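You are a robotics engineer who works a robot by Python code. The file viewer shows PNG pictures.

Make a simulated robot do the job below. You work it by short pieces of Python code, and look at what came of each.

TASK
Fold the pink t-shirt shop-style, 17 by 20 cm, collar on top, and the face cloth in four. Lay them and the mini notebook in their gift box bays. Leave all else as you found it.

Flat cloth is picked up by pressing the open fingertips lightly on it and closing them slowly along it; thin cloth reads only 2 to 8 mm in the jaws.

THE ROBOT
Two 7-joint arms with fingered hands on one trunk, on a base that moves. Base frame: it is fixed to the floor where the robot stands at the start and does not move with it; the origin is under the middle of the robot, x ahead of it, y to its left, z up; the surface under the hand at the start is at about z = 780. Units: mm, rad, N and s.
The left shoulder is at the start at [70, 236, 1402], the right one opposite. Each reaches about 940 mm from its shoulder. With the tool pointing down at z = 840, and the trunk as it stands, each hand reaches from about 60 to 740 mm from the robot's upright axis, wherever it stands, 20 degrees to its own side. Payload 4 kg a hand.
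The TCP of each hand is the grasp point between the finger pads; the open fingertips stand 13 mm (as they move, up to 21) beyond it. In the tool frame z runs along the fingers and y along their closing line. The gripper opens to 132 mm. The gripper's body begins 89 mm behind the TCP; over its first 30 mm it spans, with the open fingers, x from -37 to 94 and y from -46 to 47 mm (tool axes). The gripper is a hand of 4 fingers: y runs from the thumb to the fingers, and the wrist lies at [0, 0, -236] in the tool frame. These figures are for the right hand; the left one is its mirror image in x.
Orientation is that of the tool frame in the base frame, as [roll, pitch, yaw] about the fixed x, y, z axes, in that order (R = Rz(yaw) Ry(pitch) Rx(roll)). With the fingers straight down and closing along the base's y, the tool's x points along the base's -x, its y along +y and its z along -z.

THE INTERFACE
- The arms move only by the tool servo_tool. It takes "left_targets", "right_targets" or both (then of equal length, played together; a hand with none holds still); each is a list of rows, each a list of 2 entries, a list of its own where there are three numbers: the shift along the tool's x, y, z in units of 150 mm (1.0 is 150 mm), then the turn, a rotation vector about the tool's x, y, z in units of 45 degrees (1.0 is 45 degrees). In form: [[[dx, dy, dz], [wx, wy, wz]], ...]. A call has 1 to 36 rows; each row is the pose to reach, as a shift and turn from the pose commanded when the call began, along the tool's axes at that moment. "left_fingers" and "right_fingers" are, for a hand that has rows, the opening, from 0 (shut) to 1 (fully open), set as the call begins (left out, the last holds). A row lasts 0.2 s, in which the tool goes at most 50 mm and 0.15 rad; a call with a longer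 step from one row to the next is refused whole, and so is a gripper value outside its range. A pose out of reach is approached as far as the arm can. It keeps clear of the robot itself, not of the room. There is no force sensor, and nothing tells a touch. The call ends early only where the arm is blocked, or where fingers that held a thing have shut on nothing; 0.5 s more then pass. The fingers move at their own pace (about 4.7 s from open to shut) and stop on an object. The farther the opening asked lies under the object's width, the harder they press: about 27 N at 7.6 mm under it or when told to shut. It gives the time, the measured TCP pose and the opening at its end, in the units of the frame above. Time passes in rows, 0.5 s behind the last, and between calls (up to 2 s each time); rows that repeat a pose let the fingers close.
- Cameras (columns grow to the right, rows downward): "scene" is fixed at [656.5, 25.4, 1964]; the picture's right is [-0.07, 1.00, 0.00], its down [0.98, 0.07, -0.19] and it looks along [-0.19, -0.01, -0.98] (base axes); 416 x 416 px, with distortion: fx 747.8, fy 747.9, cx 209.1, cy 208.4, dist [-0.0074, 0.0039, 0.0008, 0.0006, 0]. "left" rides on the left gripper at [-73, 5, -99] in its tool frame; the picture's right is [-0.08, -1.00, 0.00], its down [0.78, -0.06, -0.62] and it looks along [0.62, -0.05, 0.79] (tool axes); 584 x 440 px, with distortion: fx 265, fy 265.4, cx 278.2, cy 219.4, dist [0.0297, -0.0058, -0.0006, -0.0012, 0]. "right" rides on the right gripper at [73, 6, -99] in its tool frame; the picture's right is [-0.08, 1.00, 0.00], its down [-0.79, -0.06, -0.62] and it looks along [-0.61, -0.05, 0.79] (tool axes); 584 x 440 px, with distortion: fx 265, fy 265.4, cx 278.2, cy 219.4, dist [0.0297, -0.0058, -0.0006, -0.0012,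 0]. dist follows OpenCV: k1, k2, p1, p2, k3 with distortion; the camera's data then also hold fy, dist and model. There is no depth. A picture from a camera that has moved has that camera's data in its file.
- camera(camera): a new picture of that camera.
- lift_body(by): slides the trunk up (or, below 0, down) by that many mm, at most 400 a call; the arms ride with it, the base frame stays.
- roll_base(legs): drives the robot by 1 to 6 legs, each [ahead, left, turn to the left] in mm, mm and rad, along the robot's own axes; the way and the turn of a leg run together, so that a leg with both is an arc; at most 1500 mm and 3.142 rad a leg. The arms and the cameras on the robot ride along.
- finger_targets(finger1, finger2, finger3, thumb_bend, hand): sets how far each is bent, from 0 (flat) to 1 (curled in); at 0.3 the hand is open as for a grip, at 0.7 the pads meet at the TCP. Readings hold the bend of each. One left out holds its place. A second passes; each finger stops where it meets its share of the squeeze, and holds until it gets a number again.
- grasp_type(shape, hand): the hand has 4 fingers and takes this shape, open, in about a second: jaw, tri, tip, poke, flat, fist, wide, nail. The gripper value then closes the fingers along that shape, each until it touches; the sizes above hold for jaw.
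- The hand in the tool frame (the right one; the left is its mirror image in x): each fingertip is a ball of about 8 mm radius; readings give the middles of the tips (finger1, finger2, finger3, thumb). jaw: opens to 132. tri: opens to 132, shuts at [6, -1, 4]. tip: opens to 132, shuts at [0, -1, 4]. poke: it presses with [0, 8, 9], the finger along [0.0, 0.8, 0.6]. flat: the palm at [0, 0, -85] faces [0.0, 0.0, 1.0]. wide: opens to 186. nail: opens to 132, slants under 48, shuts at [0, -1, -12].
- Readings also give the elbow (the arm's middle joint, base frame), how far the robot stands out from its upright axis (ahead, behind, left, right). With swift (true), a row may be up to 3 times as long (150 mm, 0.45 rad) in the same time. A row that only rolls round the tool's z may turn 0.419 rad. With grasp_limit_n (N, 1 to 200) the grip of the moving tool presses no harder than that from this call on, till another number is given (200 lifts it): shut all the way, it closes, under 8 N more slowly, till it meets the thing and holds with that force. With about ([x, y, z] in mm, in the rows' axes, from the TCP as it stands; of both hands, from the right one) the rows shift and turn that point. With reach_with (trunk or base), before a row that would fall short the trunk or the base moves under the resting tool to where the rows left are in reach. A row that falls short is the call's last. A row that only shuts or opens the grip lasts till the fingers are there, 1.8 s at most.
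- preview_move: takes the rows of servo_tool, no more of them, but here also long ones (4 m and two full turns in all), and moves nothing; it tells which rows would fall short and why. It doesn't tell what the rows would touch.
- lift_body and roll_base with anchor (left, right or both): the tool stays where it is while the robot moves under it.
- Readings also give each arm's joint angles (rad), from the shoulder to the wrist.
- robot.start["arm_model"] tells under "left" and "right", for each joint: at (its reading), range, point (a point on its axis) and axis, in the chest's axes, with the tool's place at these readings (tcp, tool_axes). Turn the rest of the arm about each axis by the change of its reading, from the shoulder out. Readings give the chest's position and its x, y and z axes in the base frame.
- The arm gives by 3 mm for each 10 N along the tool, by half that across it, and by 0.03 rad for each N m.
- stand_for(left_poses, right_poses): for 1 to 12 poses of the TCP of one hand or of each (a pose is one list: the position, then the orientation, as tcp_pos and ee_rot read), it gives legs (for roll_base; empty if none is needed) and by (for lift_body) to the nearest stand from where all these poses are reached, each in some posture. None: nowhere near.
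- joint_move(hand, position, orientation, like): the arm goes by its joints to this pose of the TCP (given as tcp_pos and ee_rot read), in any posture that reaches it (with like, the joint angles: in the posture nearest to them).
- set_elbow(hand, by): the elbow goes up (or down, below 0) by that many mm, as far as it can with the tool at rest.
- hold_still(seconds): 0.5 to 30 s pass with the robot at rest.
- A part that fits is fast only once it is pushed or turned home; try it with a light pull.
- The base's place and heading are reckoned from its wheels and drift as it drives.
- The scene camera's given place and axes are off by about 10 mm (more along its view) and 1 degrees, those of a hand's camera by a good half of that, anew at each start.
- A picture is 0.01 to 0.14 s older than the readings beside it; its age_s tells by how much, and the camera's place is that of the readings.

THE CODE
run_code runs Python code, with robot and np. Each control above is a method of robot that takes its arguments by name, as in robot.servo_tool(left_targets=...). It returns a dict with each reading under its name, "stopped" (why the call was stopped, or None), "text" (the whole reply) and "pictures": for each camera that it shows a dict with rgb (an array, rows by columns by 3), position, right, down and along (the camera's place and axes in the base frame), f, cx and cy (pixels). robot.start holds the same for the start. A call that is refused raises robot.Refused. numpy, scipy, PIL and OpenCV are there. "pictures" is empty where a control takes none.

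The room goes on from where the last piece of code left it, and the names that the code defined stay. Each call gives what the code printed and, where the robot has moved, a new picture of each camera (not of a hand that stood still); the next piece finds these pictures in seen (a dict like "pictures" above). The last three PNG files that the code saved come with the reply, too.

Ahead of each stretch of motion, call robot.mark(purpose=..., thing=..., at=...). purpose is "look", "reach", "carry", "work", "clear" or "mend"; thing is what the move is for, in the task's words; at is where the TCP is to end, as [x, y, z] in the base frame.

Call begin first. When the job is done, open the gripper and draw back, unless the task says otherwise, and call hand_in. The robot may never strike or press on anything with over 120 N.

Request:
begin()

```text
The code runs in /workdir/runs/start0.
t: 0.0
left_tcp_pos: [506.3, 282.7, 954.1]
left_ee_rot: [3.138, 0.002, -3.138]
left_opening: 131.8
left_shape: jaw
left_bend: [0.3, 0.3, 0.3, 0.3]
left_fingertips: [[-23.6, 74.6, 4.7], [0.7, 74.0, 5.6], [23.0, 73.8, 5.2], [-0.5, -75.3, 3.6]]
left_joint angles: [0.188, 0.093, 0.01, 1.819, 0.199, -2.012, 1.365]
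left_elbow: [166.1, 267.9, 1068.0]
right_tcp_pos: [580.2, -230.9, 951.1]
right_ee_rot: [-3.141, 0.007, 3.138]
right_opening: 131.8
right_shape: jaw
right_bend: [0.3, 0.3, 0.3, 0.3]
right_fingertips: [[23.0, 73.9, 5.2], [0.7, 73.9, 5.2], [-23.2, 73.5, 5.3], [0.4, -74.9, 4.0]]
right_joint angles: [0.382, 0.003, -0.023, 1.552, 0.035, -1.923, -1.581]
right_elbow: [228.9, -236.1, 1092.1]
trunk travel left (down, up): [-882.0, 58.0]
robot x, y, heading: [3.1, 4.9, -0.001]
stands out: [620.0, 290.0, 360.0, 310.0]
chest position: [4.4, 0.3, 1401.9]
chest axes: [[1.0, 0.0, -0.0031], [0.0, 1.0, -0.0002], [0.0031, 0.0002, 1.0]]
at 0 s; pictures: scene, right, left
```

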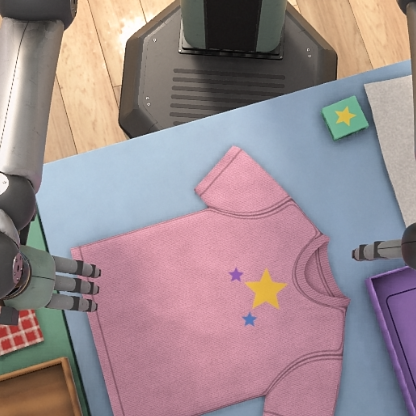

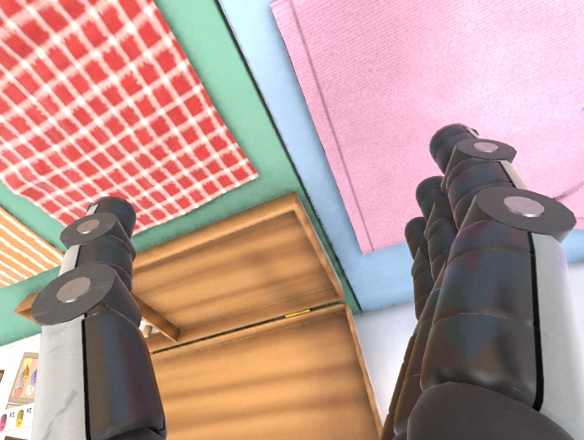

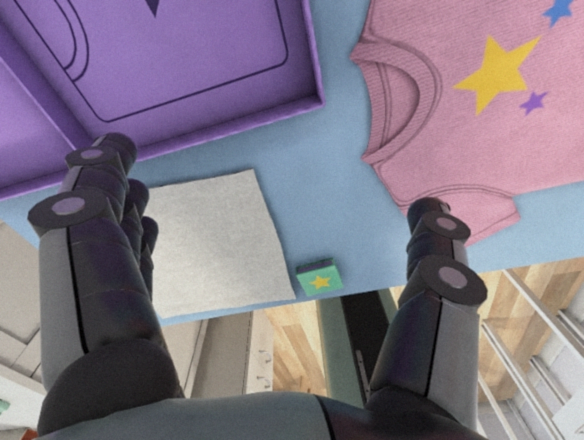

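```python
import numpy as np, cv2, os
from PIL import Image
print(os.getcwd())
S=robot.start
print(S.keys())
for k,v in S['pictures'].items():
    print(k,{a:(b if a!='rgb' else b.shape) for a,b in v.items()})
print(S['arm_model'])
def save(p,name,s=2):
    im=Image.fromarray(p['rgb'] if isinstance(p,dict) else p)
    im=im.resize((int(im.width*s),int(im.height*s)),Image.LANCZOS); im.save(name)
save(S['pictures']['scene'],'scene.png',2.5)
save(S['pictures']['left'],'left.png',2)
save(S['pictures']['right'],'right.png',2)
```

```text
/workdir/runs/start0
dict_keys(['stopped', 'text', 't', 'left_tcp_pos', 'left_ee_rot', 'left_opening', 'left_shape', 'left_bend', 'left_fingertips', 'left_joint angles', 'left_elbow', 'right_tcp_pos', 'right_ee_rot', 'right_opening', 'right_shape', 'right_bend', 'right_fingertips', 'right_joint angles', 'right_elbow', 'trunk travel left (down, up)', 'robot x, y, heading', 'stands out', 'chest position', 'chest axes', 'pictures', 'arm_model'])
scene {'position': array([ 656.5,   25.4, 1964. ]), 'right': array([-0.069 ,  0.9976,  0.    ]), 'down': array([ 0.9786,  0.0677, -0.1944]), 'along': array([-0.194 , -0.0134, -0.9809]), 'f': 747.8, 'cx': 209.1, 'cy': 208.4, 'fy': 747.9, 'dist': array([-0.0074,  0.0039,  0.0008,  0.0006,  0.    ]), 'model': 'radial', 'age_s': 0.043, 'rgb': (416, 416, 3)}
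right {'position': array([ 506.5, -225.5, 1048.8]), 'right': array([ 8.080e-02,  9.968e-01, -6.000e-04]), 'down': array([ 0.7824, -0.0631,  0.6196]), 'along': array([ 0.6175, -0.0506, -0.785 ]), 'f': 265.0, 'cx': 278.2, 'cy': 219.4, 'fy': 265.4, 'dist': array([ 0.0297, -0.0058, -0.0006, -0.0012,  0.    ]), 'model': 'radial', 'age_s': 0.022, 'rgb': (440, 584, 3)}
left {'position': array([ 579.5,  287.7, 1053.3]), 'right': array([ 0.0801, -0.9968, -0.0027]), 'down': array([-0.7837, -0.0646,  0.6177]), 'along': array([-0.6158, -0.0473, -0.7864]), 'f': 265.0, 'cx': 278.2, 'cy': 219.4, 'fy': 265.4, 'dist': array([ 0.0297, -0.0058, -0.0006, -0.0012,  0.    ]), 'model': 'radial', 'age_s': 0.026, 'rgb': (440, 584, 3)}
{'left': {'at': [0.18902, 0.09163, 0.01082, 1.81828, 0.19932, -2.01236, 1.36537], 'range': [[-1.15192, 2.96706], [-0.40143, 2.56563], [-2.56563, 2.56563], [0.03491, 2.51327], [-1.46608, 1.46608], [-2.00713, 2.00713], [-3.00197, 3.00197]], 'point': [[65.6, 162.0, 0.5], [65.6, 235.2, 0.5], [85.5, 244.8, -101.3], [162.5, 267.4, -333.0], [429.3, 266.9, -242.0], [498.5, 281.5, -207.9], [498.9, 281.7, -262.9]], 'axis': [[0.0, -1.0, -0.0002], [0.9816, 0.0, 0.191], [-0.1902, -0.0917, 0.9775], [0.0281, -0.9957, -0.088], [-0.4248, -0.0916, 0.9007], [0.2067, -0.9784, -0.002], [-0.0074, -0.0036, 1.0]], 'slides': [False, False, False, False, False, False, False], 'tcp': [500.3, 282.3, -444.3], 'tool_axes': [[-1.0, -0.0027, -0.0074], [-0.0028, 1.0, 0.0036], [0.0074, 0.0036, -1.0]]}, 'right': {'at': [0.38188, 0.00419, -0.02251, 1.55142, 0.03491, -1.9237, -1.58109], 'range': [[-1.15192, 2.96706], [-0.40143, 2.56563], [-2.56563, 2.56563], [0.03491, 2.51327], [-1.46608, 1.46608], [-2.00713, 2.00713], [-3.00197, 3.00197]], 'point': [[65.6, -162.5, 0.5], [65.6, -235.8, 0.4], [104.8, -236.2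, -96.1], [225.2, -236.5, -309.7], [498.0, -230.4, -238.9], [571.3, -231.4, -210.9], [572.0, -231.4, -265.9]], 'axis': [[0.0, -1.0, -0.0002], [-0.9268, 0.0001, -0.3755], [0.3755, -0.0041, -0.9268], [0.0192, -0.9997, 0.0122], [0.3575, -0.0045, -0.9339], [-0.0134, -0.9999, -0.0003], [0.0126, 0.0001, -0.9999]], 'slides': [False, False, False, False, False, False, False], 'tcp': [574.2, -231.4, -447.2], 'tool_axes': [[-0.9999, 0.0031, -0.0126], [0.0031, 1.0, 0.0002], [0.0126, 0.0001, -0.9999]]}}
at 0 s; pictures: scene.png, left.png, right.png
```

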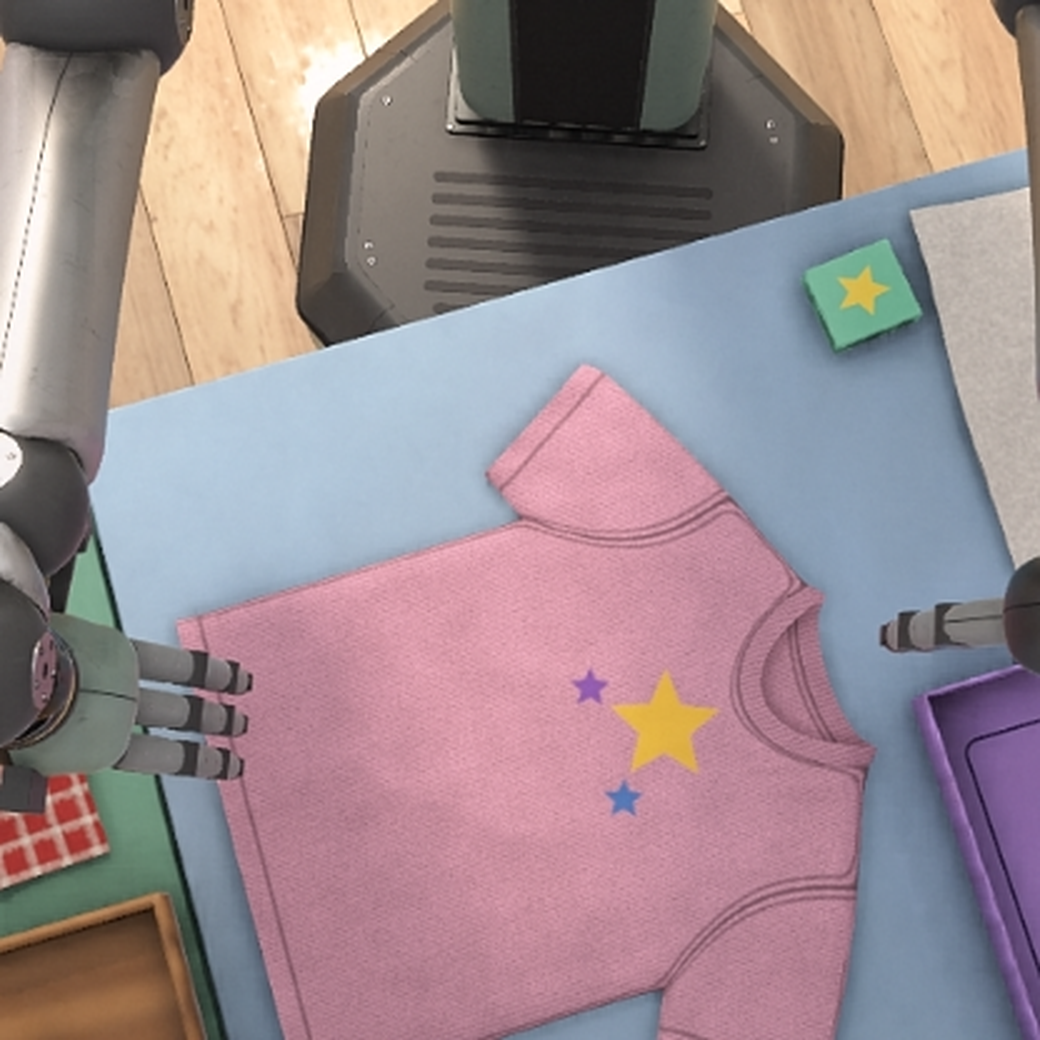

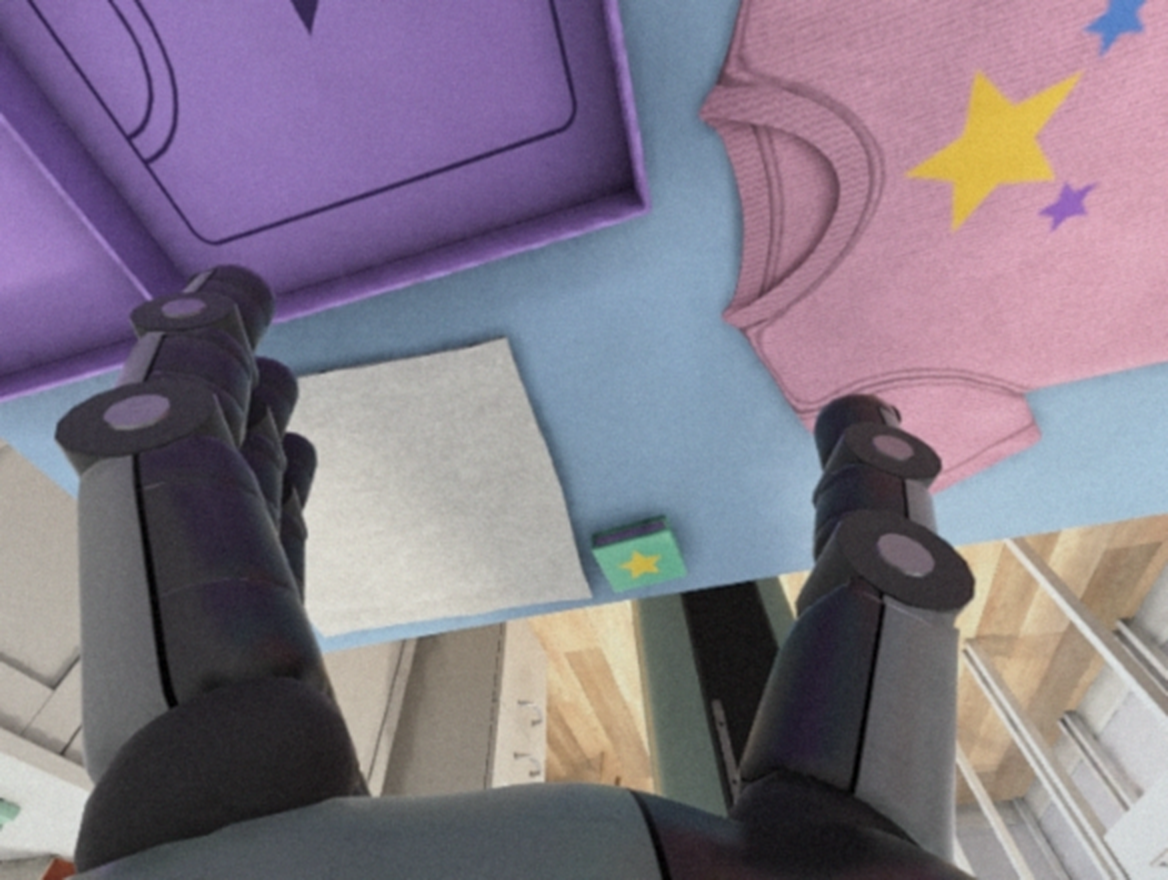

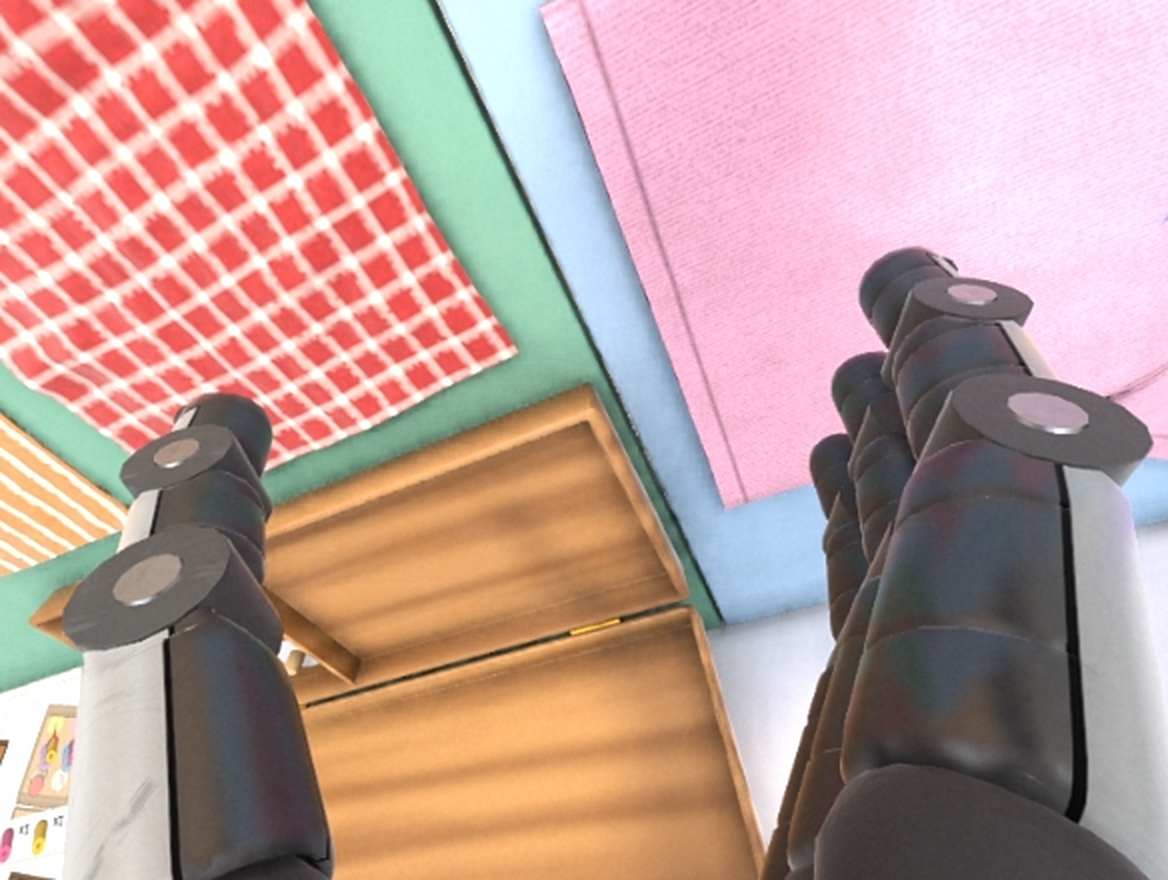

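```python
from scipy.spatial.transform import Rotation as Rot
def cam(p):
    K=np.array([[p['f'],0,p['cx']],[0,p.get('fy',p['f']),p['cy']],[0,0,1.]])
    R=np.array([p['right'],p['down'],p['along']],float)
    return K,R,np.array(p['position'],float),np.array(p.get('dist',np.zeros(5)),float)
def proj(p,X):
    K,R,C,d=cam(p); X=np.asarray(X,float); sh=X.shape[:-1]
    Y=(X.reshape(-1,3)-C)@R.T
    x=Y[:,0]/Y[:,2]; y=Y[:,1]/Y[:,2]; r2=x*x+y*y
    f=1+d[0]*r2+d[1]*r2*r2+d[4]*r2**3
    xd=x*f+2*d[2]*x*y+d[3]*(r2+2*x*x); yd=y*f+d[2]*(r2+2*y*y)+2*d[3]*x*y
    uv=np.stack([K[0,0]*xd+K[0,2],K[1,1]*yd+K[1,2]],-1)
    uv[(Y[:,2]<=1)|(r2>3.5)]=-1000
    return uv.reshape(*sh,2)
def ray(p,uv):
    K,R,C,d=cam(p)
    n=cv2.undistortPoints(np.array(uv,float).reshape(-1,1,2),K,d).reshape(-1,2)
    D=np.c_[n,np.ones(len(n))]@R
    return C,D
def back(p,uv,z=780):
    C,D=ray(p,uv); t=(z-C[2])/D[:,2]
    return (C+D*t[:,None]).squeeze()
def ortho(p,x0,x1,y0,y1,z=780,s=1.0,grid=50):
    # image: up = +x, left = +y
    xs=x1-np.arange(int((x1-x0)*s))/s; ys=y1-np.arange(int((y1-y0)*s))/s
    X,Y=np.meshgrid(xs,ys,indexing='ij')
    uv=proj(p,np.stack([X,Y,np.full_like(X,z)],-1)).astype(np.float32)
    im=cv2.remap(p['rgb'],uv[...,0],uv[...,1],cv2.INTER_CUBIC)
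    im=np.ascontiguousarray(im)
    if grid:
        ov=im.copy()
        for x in range(int(np.ceil(x0/grid))*grid,int(x1)+1,grid):
            r=int(round((x1-x)*s)); cv2.line(ov,(0,r),(im.shape[1],r),(255,255,255),1)
        for y in range(int(np.ceil(y0/grid))*grid,int(y1)+1,grid):
            c=int(round((y1-y)*s)); cv2.line(ov,(c,0),(c,im.shape[0]),(255,255,255),1)
        im=cv2.addWeighted(ov,0.3,im,0.7,0)
        for x in range(int(np.ceil(x0/grid))*grid,int(x1)+1,grid):
            r=int(round((x1-x)*s)); cv2.putText(im,str(x),(2,r-2),0,0.4,(255,255,0),1)
        for y in range(int(np.ceil(y0/grid))*grid,int(y1)+1,grid):
            c=int(round((y1-y)*s)); cv2.putText(im,str(y),(c+2,12),0,0.4,(255,255,0),1)
    return im
P0=S['pictures']
for k in P0:
    Image.fromarray(ortho(P0[k],0,950,-550,750,s=1.0)).save(f'o_{k}.png')
```

```text
at 0 s; pictures: o_scene.png, o_right.png, o_left.png
```

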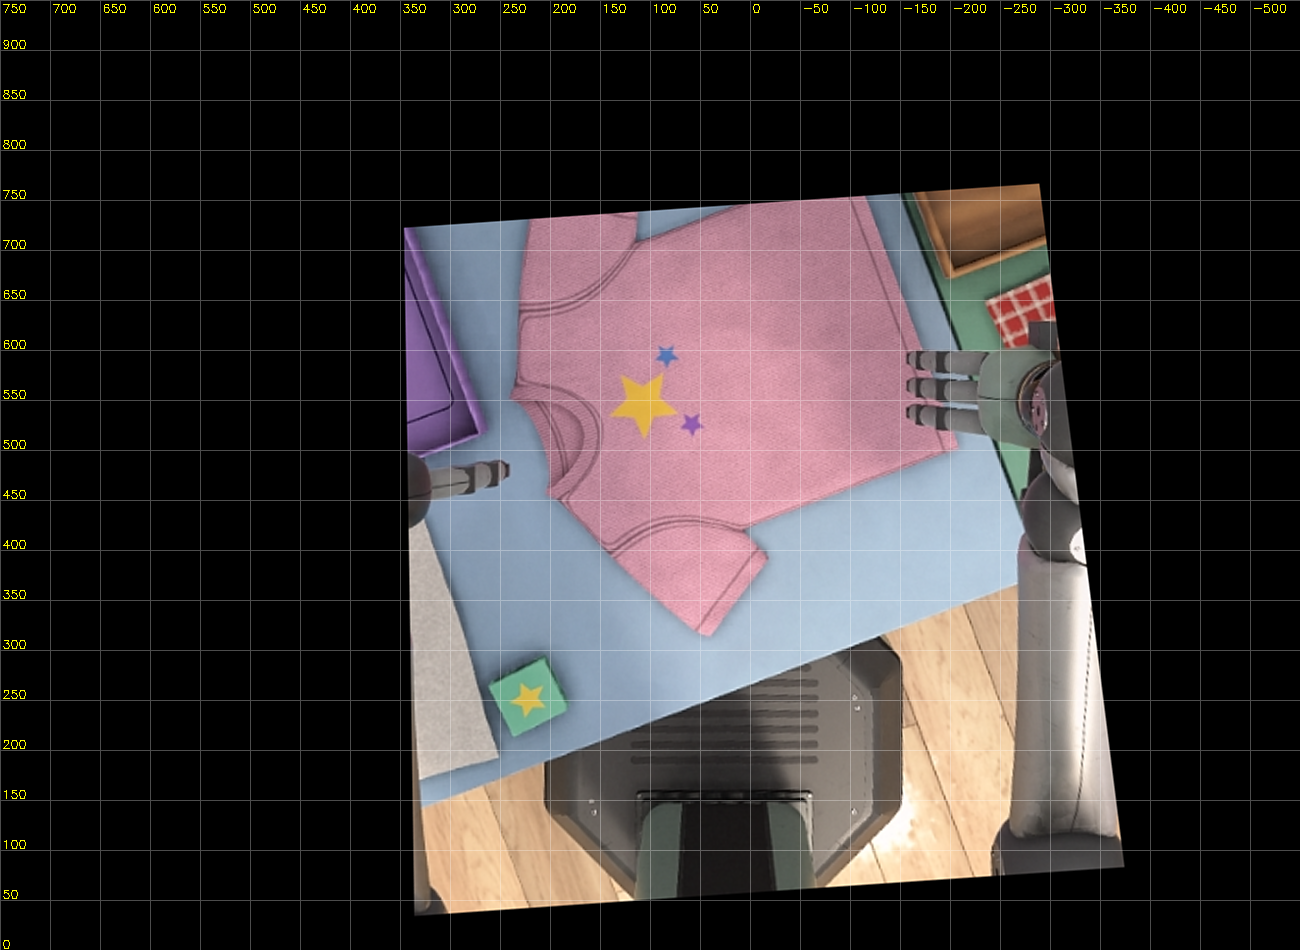

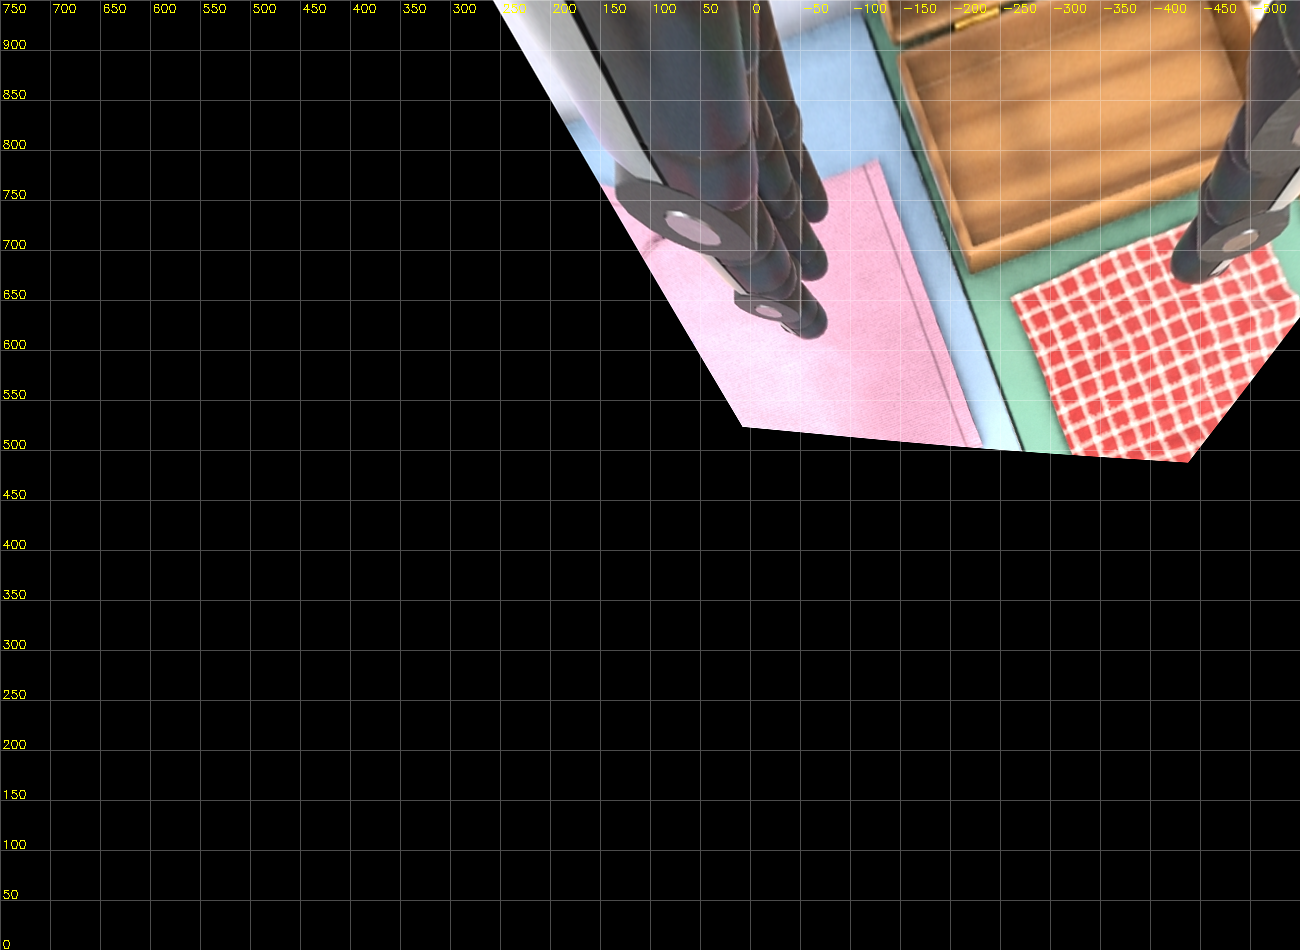

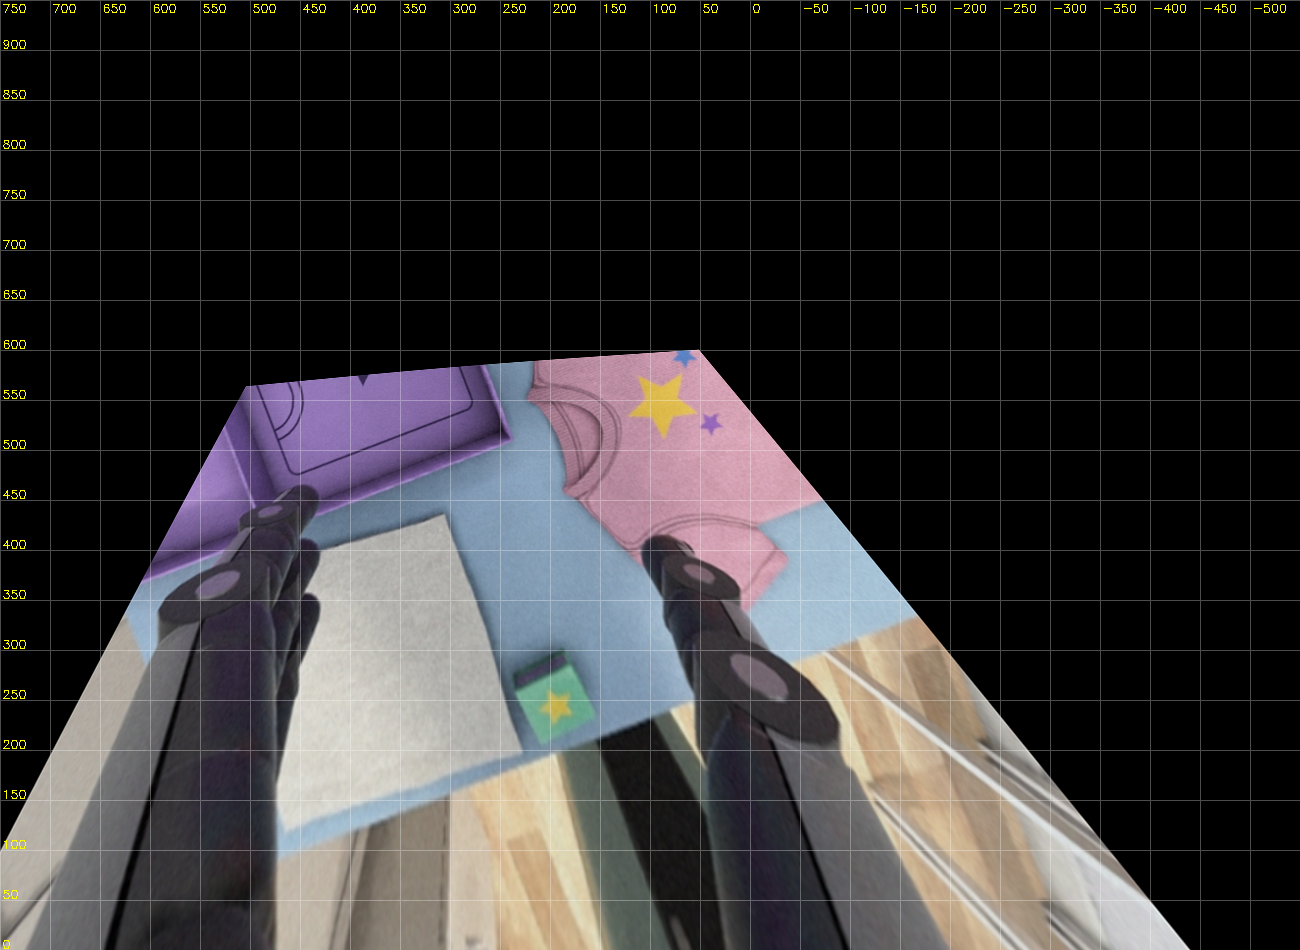

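```python
def crop(p,u0,u1,v0,v1,s=6,pts=None,step=10,gain=None):
    im=p['rgb'] if isinstance(p,dict) else p
    M=np.array([[s,0,-u0*s],[0,s,-v0*s]],float)
    o=cv2.warpAffine(im,M,(int((u1-u0)*s),int((v1-v0)*s)),flags=cv2.INTER_CUBIC)
    if gain: o=np.clip(255*(o/255.)**gain,0,255).astype(np.uint8)
    o=np.ascontiguousarray(o)
    for u in range(int(np.ceil(u0/step))*step,int(u1),step):
        c=int((u-u0)*s); cv2.line(o,(c,0),(c,6),(255,255,0),1); cv2.putText(o,str(u),(c+1,16),0,0.35,(255,255,0),1)
    for v in range(int(np.ceil(v0/step))*step,int(v1),step):
        r=int((v-v0)*s); cv2.line(o,(0,r),(6,r),(255,255,0),1); cv2.putText(o,str(v),(7,r+4),0,0.35,(255,255,0),1)
    if pts is not None:
        for q in np.array(pts).reshape(-1,2):
            cv2.drawMarker(o,(int((q[0]-u0)*s),int((q[1]-v0)*s)),(0,255,0),cv2.MARKER_CROSS,10,1)
    return o
def put(a,n): Image.fromarray(a).save(n)
def pose(r,h):
    return np.array(r[h+'_tcp_pos'],float),Rot.from_euler('xyz',r[h+'_ee_rot']).as_matrix()
def tips(r,h):
    p,R=pose(r,h); return p+np.array(r[h+'_fingertips'])@R.T
tp=np.r_[tips(S,'right'),tips(S,'left')]
print(proj(P0['scene'],tp))
put(crop(P0['scene'],200,416,70,340,5,pts=proj(P0['scene'],tp)),'a.png')
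put(crop(P0['scene'],0,150,220,380,6,pts=proj(P0['scene'],tp)),'b.png')
put(crop(P0['left'],330,584,0,260,5,pts=proj(P0['left'],tp)),'c.png')
```

```text
[[ 80.88524739 273.43313437]
 [ 79.13198502 289.75401526]
 [ 76.95592315 307.38975671]
 [-29.6997315  281.91790012]
 [459.5275374  278.82255814]
 [458.86391665 261.11514619]
 [458.80558529 244.9212581 ]
 [349.67263481 254.70418014]]
at 0 s; pictures: a.png, b.png, c.png
```

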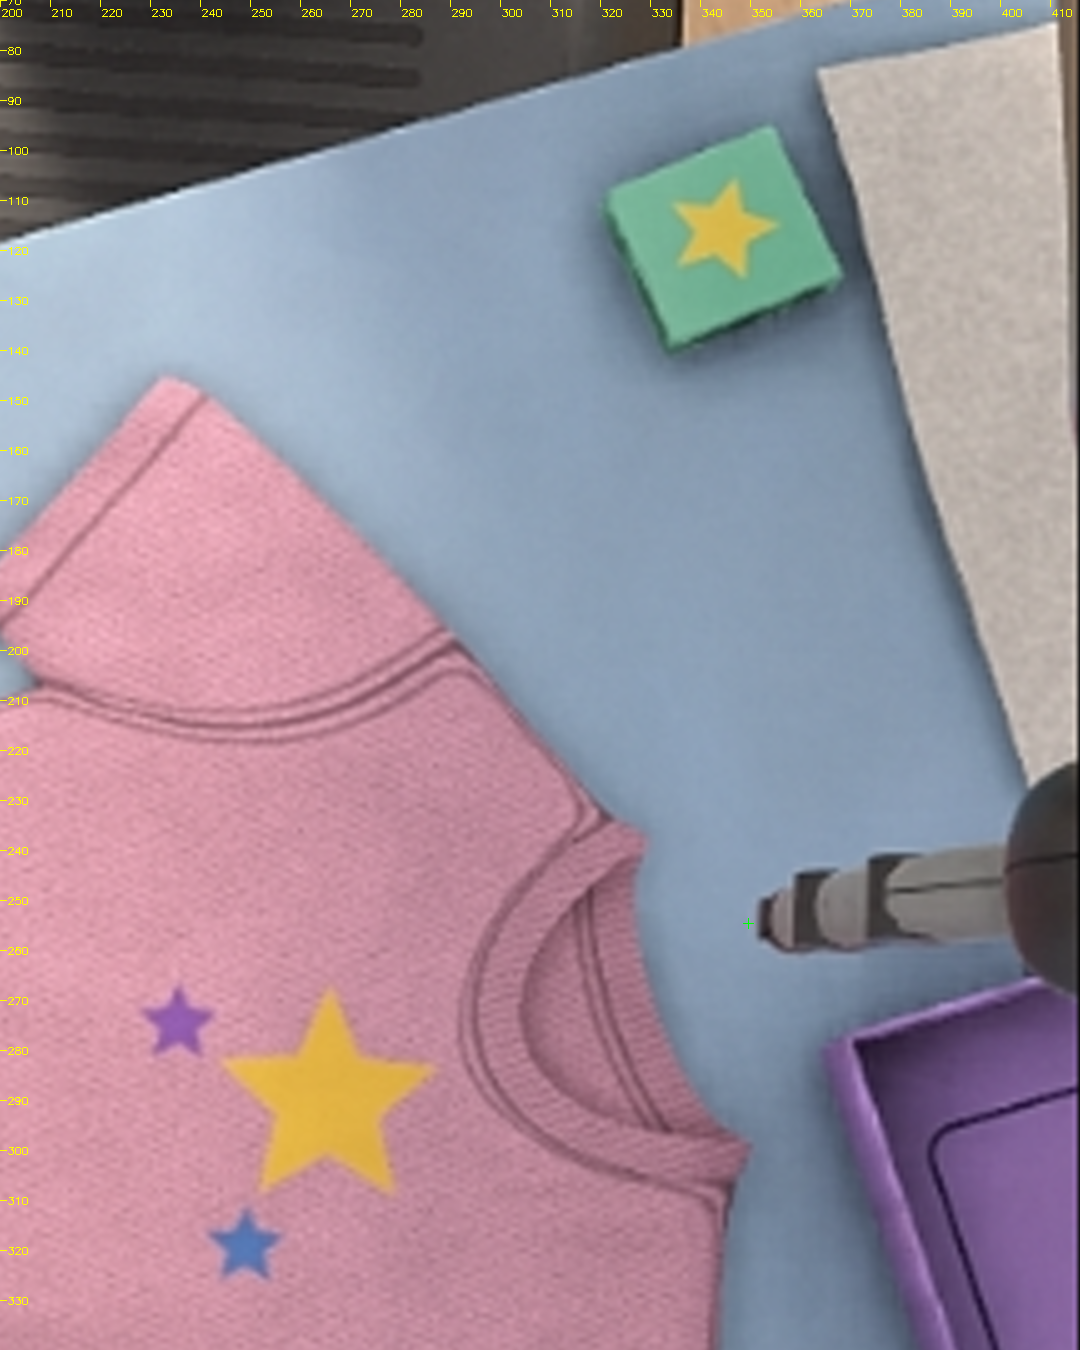

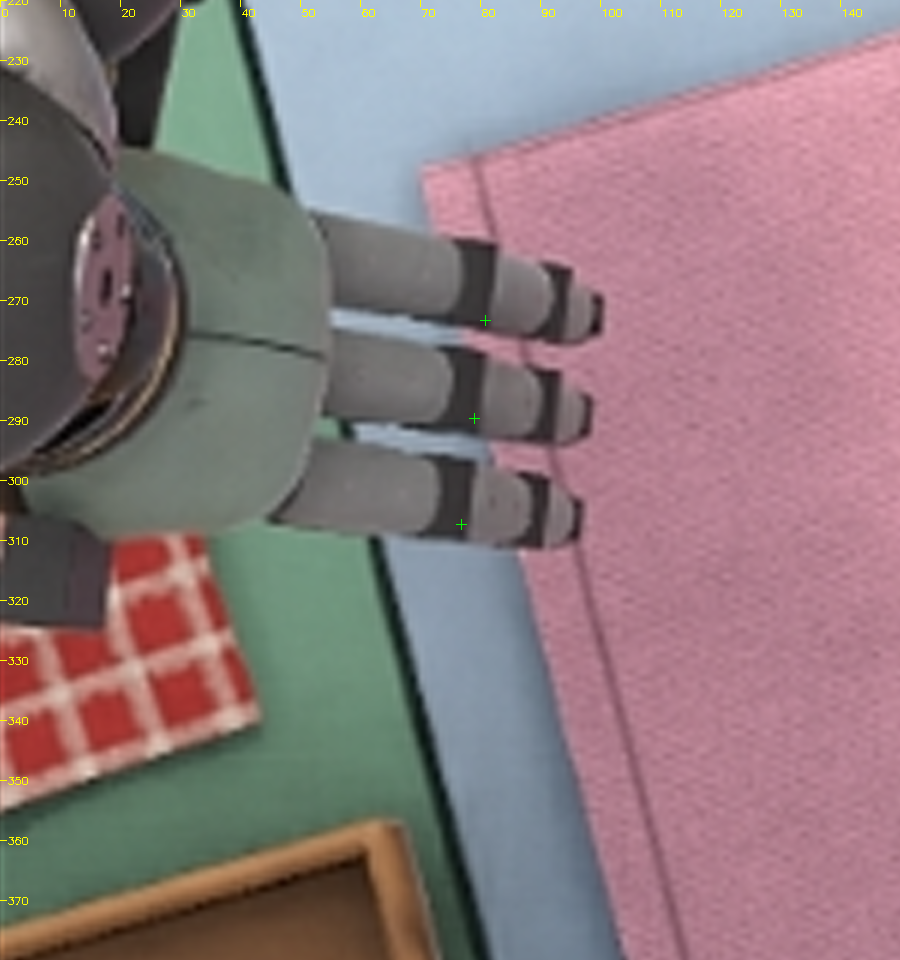

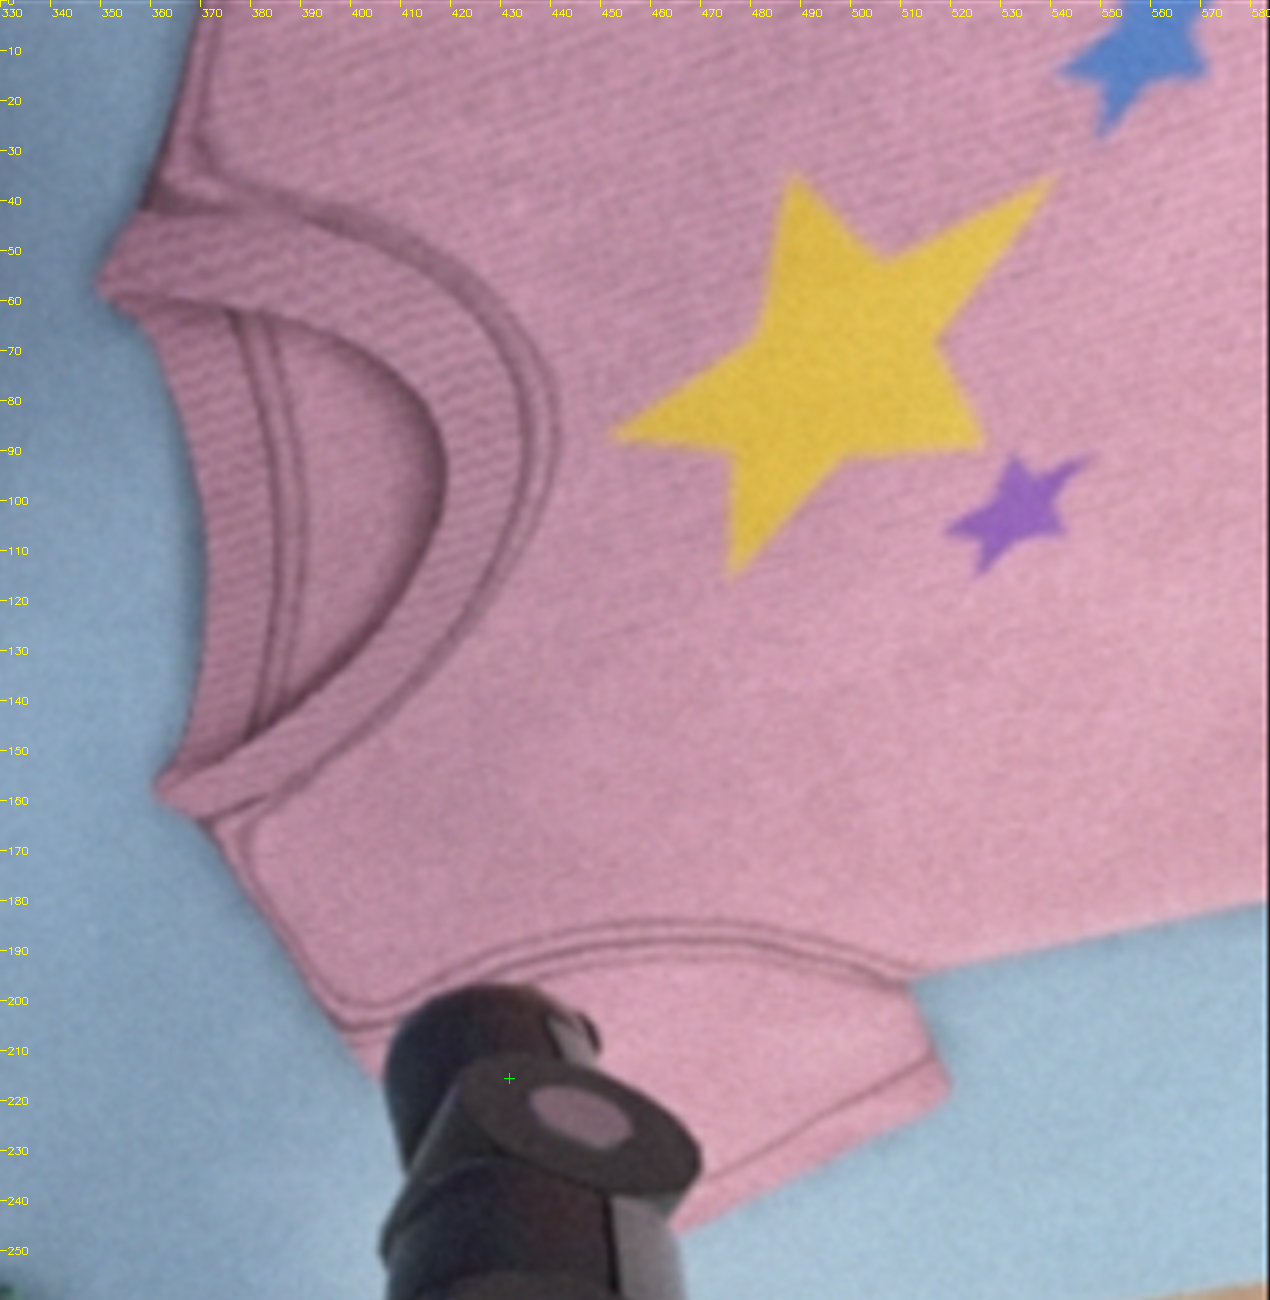

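```python
from scipy.optimize import least_squares
CAL={'scene':np.zeros(6),'left':np.zeros(6),'right':np.zeros(6)}
def corr(p,name,c=None):
    c=CAL[name] if c is None else c
    R=np.array([p['right'],p['down'],p['along']],float)
    q=dict(p); q['position']=np.array(p['position'])+c[:3]@R
    R2=Rot.from_rotvec(c[3:]).as_matrix().T@R
    q['right'],q['down'],q['along']=R2
    return q
OBS=[] # (picture, camname, feature, uv, sigma)
def add(p,name,d,sig=0.7):
    for k,uv in d.items(): OBS.append((p,name,k,np.array(uv,float),sig))
add(P0['scene'],'scene',dict(y0=(287.3,284.2),y1=(266,267),y2=(243.8,281.7),y3=(251.5,309),y4=(279.5,309.5),pur=(235.7,274.6),cn=(329.2,237),cf=(350.3,299),apn=(208.3,207),fc_nr=(363.6,83.6),nb=(344.5,115.7),hemn=(70.2,247.3),red=(43.5,339.8)))
add(P0['left'],'left',dict(y0=(451,87),y1=(476,116.5),y2=(527.5,89.5),y3=(542,35),y4=(488.5,34),pur=(533.5,102),cn=(360,158),cf=(349,57),apn=(511.5,196),fc_nr=(295.5,299),nb=(320,282)),1.0)
add(P0['right'],'right',dict(hemn=(270.5,4),red=(258.5,176)),1.0)
KNOWN=[(P0['scene'],'scene',tp[0],(94,271.5),2.5),(P0['scene'],'scene',tp[1],(92.3,288.5),2.5),(P0['scene'],'scene',tp[2],(90.3,306),2.5),(P0['scene'],'scene',tp[7],(357.5,254.5),2.5)]
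FREE={'nb'}
def BA(zprior=(782,8)):
    names=sorted({o[2] for o in OBS}); X0=[]
    for n in names:
        o=[o for o in OBS if o[2]==n][0]; X0.append(back(corr(o[0],o[1]),o[3]))
    x0=np.r_[CAL['scene'],CAL['left'],CAL['right'],782,np.array(X0).ravel()]
    def f(x):
        c={'scene':x[:6],'left':x[6:12],'right':x[12:18]}; z=x[18]; X=x[19:].reshape(-1,3); r=[]
        for p,nm,k,uv,s in OBS: r+=list((proj(corr(p,nm,c[nm]),X[names.index(k)])-uv)/s)
        for p,nm,P,uv,s in KNOWN: r+=list((proj(corr(p,nm,c[nm]),P)-np.array(uv))/s)
        for i,n in enumerate(names): r.append((X[i,2]-z)/(60 if n in FREE else 1.0))
        r+=list(c['scene']/np.array([7,7,12,.012,.012,.012]))
        for h in('left','right'): r+=list(c[h]/np.array([4,4,4,.007,.007,.007]))
        r.append((z-zprior[0])/zprior[1])
        return np.array(r)
    s=least_squares(f,x0,x_scale='jac'); x=s.x
    CAL['scene'],CAL['left'],CAL['right']=x[:6],x[6:12],x[12:18]
    cov=np.linalg.inv(s.jac.T@s.jac)
    print('cost',s.cost,'n',len(s.fun),'z',x[18],'+-',cov[18,18]**.5); 
    for k in CAL: print(k,CAL[k].round(4))
    return dict(zip(names,x[19:].reshape(-1,3))),x[18],s
np.set_printoptions(suppress=True,precision=2,linewidth=150)
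F,ZT,s_=BA()
for k,v in F.items(): print(k,v)
sc=corr(P0['scene'],'scene')
e=back(sc,[(43,163.5),(410,60.5)],ZT); print(e,np.degrees(np.arctan2(*(e[0]-e[1])[[0,1]]*[1,-1])))
print('hem',back(corr(P0['right'],'right'),[(270.5,4),(363,254),(360,313)],ZT))
```

```text
cost 13.39397645823416 n 92 z 778.0478843943032 +- 3.94396395236585
scene [-2.16 -1.48 -7.4  -0.   -0.01 -0.  ]
left [-2.44 -1.9  -3.95 -0.   -0.    0.  ]
right [ 2.74 -1.19  0.    0.    0.   -0.  ]
apn [421.71 -10.19 777.09]
cf [553.19 225.29 777.76]
cn [457.55 188.03 777.32]
fc_nr [192.16 232.28 778.31]
hemn [ 503.72 -228.2   778.13]
nb [255.17 201.06 790.61]
pur [528.63  40.08 778.45]
red [ 652.99 -255.43  777.97]
y0 [536.51 124.06 777.87]
y1 [512.3   87.5  778.49]
y2 [538.94  53.45 778.64]
y3 [579.94  68.84 778.33]
y4 [577.62 113.28 778.16]
[[ 367.87 -289.16  778.05]
 [ 145.46  309.48  778.05]] 20.381202837600007
hem [[ 503.75 -227.96  778.05]
 [ 790.6  -121.4   778.05]
 [ 940.94 -109.13  778.05]]
at 0 s; pictures: none, as the robot has not moved
```

```python
TH=np.radians(20.4)
RT=Rot.from_euler('z',TH).as_matrix()
def W(u,v,z): return RT@np.array([u,v,z],float)
def U(p): return np.asarray(p,float)@RT
for k,v in F.items(): print(k,U(v))
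print(U(back(corr(P0['right'],'right'),[(270.5,4),(363,254),(360,313)],ZT)))
print(U(back(sc,[(233,144.7),(194.5,190),(290.5,199),(342.5,355),(266,394.5),(43,163.5),(410,60.5)],ZT)))
R0=np.diag([-1.,1,-1])
def ORI(yaw=0,tu=0,tv=0):
    # tool down; yaw (deg) about z from the table axes; then tilts (deg) about table u and v
    return RT@Rot.from_rotvec(np.radians([tu,tv,0])).as_matrix()@Rot.from_euler('z',yaw,degrees=True).as_matrix()@R0
CMD={h:pose(S,h) for h in('left','right')}
LAST=S
def rows(h,poses,cmd=None):
    p0,R_=cmd or CMD[h]
    return [[list(map(float,R_.T@(p-p0)/150)),list(map(float,Rot.from_matrix(R_.T@R).as_rotvec()/(np.pi/4)))] for p,R in poses]
def virt(p,R,stand):
    # pose as it would be relative to the present robot if the robot stood at stand=(u,v,heading rel. table, lift)
    b=W(stand[0],stand[1],stand[3]); Rb=Rot.from_euler('z',TH+np.radians(stand[2])).as_matrix()
    x,y,hd=LAST['robot x, y, heading']; Rn=Rot.from_euler('z',hd).as_matrix()
    return np.array([x,y,0])+Rn@Rb.T@(p-b),Rn@Rb.T@R
def prev(L=None,R=None,stand=None):
    a={}
    for h,ps in(('left',L),('right',R)):
        if ps is None: continue
        if stand is not None: ps=[virt(p,Q,stand) for p,Q in ps]
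        a[h+'_targets']=rows(h,ps)
    r=robot.preview_move(**a); print(r['text']); return r
st=(130,50,0,0)
L=[(W(633,-35,880),ORI(-90)),(W(633,-35,795),ORI(-90)),(W(450,-35,965),ORI(-90)),(W(640,-35,795),ORI(-90)),(W(460,-35,795),ORI(-90)),(W(630,-35,965),ORI(-90))]
Rr=[(W(633,-362,880),ORI(-90)),(W(633,-362,795),ORI(-90)),(W(450,-362,965),ORI(-90)),(W(640,-362,795),ORI(-90)),(W(460,-362,795),ORI(-90)),(W(630,-362,965),ORI(-90))]
r=prev(L,Rr,st); print(r.keys())
L=[(W(617,-188,880),ORI(0)),(W(617,-188,795),ORI(0)),(W(617,0,1010),ORI(0)),(W(750,280,1040),ORI(0)),(W(750,80,800),ORI(0))]
Rr=[(W(475,-188,880),ORI(0)),(W(475,-188,795),ORI(0)),(W(475,0,1010),ORI(0)),(W(608,280,1040),ORI(0)),(W(608,80,800),ORI(0))]
for st in[(130,50,0,0),(130,50,0,-120),(180,50,0,-60),(180,100,-20,-60)]:
    print(st); r=prev(L,Rr,st)
```

```text
apn [ 391.71 -156.55  777.09]
cf [597.03  18.33 777.76]
cn [494.39  16.75 777.32]
fc_nr [261.08 150.72 778.31]
hemn [ 392.58 -389.47  778.13]
nb [309.25  99.5  790.61]
pur [ 509.45 -146.7   778.45]
red [ 523.   -467.02  777.97]
y0 [546.11 -70.73 777.87]
y1 [510.67 -96.56 778.49]
y2 [ 523.77 -137.76  778.64]
y3 [ 567.56 -137.63  778.33]
y4 [580.87 -95.17 778.16]
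[[ 392.7  -389.26  778.05]
 [ 698.69 -389.37  778.05]
 [ 843.89 -430.27  778.05]]
[[ 301.57  -88.98  778.05]
 [ 357.49 -171.16  778.05]
 [ 415.8   -25.18  778.05]
 [ 676.29  -21.53  778.05]
 [ 700.54 -153.8   778.05]
 [ 244.   -399.25  778.05]
 [ 244.21  239.37  778.05]]
left hand would fall short: row 1, 2, 3, 4, 5, 6 (row 1: the arm would meet the robot's body; short by 111.0 mm and 0.471 rad; another posture of the arm reaches the last pose; with reach_with the robot looks for a place from which the rows are in reach)
right hand would fall short: row 3 (row 3: joint 6 at its end (1 is at the shoulder); short by 35.0 mm and 0.0 rad; another posture of the arm reaches the last pose; with reach_with the robot looks for a place from which the rows are in reach)
left fingertips at the last pose, as now bent (base frame): [[576.0, -104.0, 961.0], [576.0, -81.0, 961.0], [576.0, -58.0, 961.0], [426.0, -81.0, 962.0]]
right fingertips at the last pose, as now bent (base frame): [[576.0, -385.0, 961.0], [576.0, -408.0, 961.0], [576.0, -431.0, 961.0], [427.0, -408.0, 962.0]]
dict_keys(['stopped', 'text', 'left hand would fall short', 'right hand would fall short', 'left fingertips at the last pose, as now bent (base frame)', 'right fingertips at the last pose, as now bent (base frame)', 'pictures'])
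(130, 50, 0, 0)
left hand would fall short: row 1, 2, 3, 4, 5 (row 1: the arm would meet the robot's body; short by 224.0 mm and 0.0 rad; another posture of the arm reaches the last pose; with reach_with the robot looks for a place from which the rows are in reach)
right hand would fall short: row 3, 4, 5 (row 3: the arm would meet the other arm; short by 103.0 mm and 0.0 rad; another posture of the arm reaches the last pose; with reach_with the robot looks for a place from which the rows are in reach)
left fingertips at the last pose, as now bent (base frame): [[645.0, 108.0, 796.0], [622.0, 108.0, 796.0], [599.0, 108.0, 796.0], [622.0, -42.0, 797.0]]
right fingertips at the last pose, as now bent (base frame): [[457.0, 108.0, 796.0], [480.0, 108.0, 796.0], [503.0, 108.0, 796.0], [480.0, -41.0, 797.0]]
(130, 50, 0, -120)
left hand would fall short: row 1, 2, 3, 4, 5 (row 1: joint 6 at its end (1 is at the shoulder); short by 494.0 mm and 0.0 rad; another posture of the arm reaches the last pose; with reach_with the robot looks for a place from which the rows are in reach)
right hand would fall short: row 1, 2, 3, 4, 5 (row 1: joint 6 at its end (1 is at the shoulder); short by 179.0 mm and 0.0 rad; another posture of the arm reaches the last pose; with reach_with the robot looks for a place from which the rows are in reach)
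left fingertips at the last pose, as now bent (base frame): [[645.0, 108.0, 916.0], [622.0, 108.0, 916.0], [599.0, 108.0, 916.0], [622.0, -42.0, 917.0]]
right fingertips at the last pose, as now bent (base frame): [[457.0, 108.0, 916.0], [480.0, 108.0, 916.0], [503.0, 108.0, 916.0], [480.0, -41.0, 917.0]]
(180, 50, 0, -60)
left hand would fall short: row 1, 2, 3, 4, 5 (row 1: the arm would meet the robot's body; short by 220.0 mm and 0.0 rad; another posture of the arm reaches the last pose; with reach_with the robot looks for a place from which the rows are in reach)
right hand would fall short: row 1, 3, 4, 5 (row 1: joint 6 at its end (1 is at the shoulder); short by 153.0 mm and 0.0 rad; another posture of the arm reaches the last pose; with reach_with the robot looks for a place from which the rows are in reach)
left fingertips at the last pose, as now bent (base frame): [[595.0, 108.0, 856.0], [572.0, 108.0, 856.0], [549.0, 108.0, 856.0], [572.0, -42.0, 857.0]]
right fingertips at the last pose, as now bent (base frame): [[407.0, 108.0, 856.0], [430.0, 108.0, 856.0], [453.0, 108.0, 856.0], [430.0, -41.0, 857.0]]
(180, 100, -20, -60)
left hand would fall short: row 1, 2, 3, 4, 5 (row 1: the arm would meet the robot's body; short by 88.0 mm and 0.07 rad; another posture of the arm reaches the last pose; with reach_with the robot looks for a place from which the rows are in reach)
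right hand would fall short: row 3, 4, 5 (row 3: the arm would meet the other arm; short by 202.0 mm and 0.0 rad; another posture of the arm reaches the last pose; with reach_with the robot looks for a place from which the rows are in reach)
left fingertips at the last pose, as now bent (base frame): [[541.0, 258.0, 856.0], [519.0, 250.0, 856.0], [498.0, 242.0, 856.0], [570.0, 109.0, 857.0]]
right fingertips at the last pose, as now bent (base frame): [[364.0, 193.0, 856.0], [386.0, 201.0, 856.0], [407.0, 209.0, 856.0], [437.0, 61.0, 857.0]]
at 0 s; pictures: scene
```

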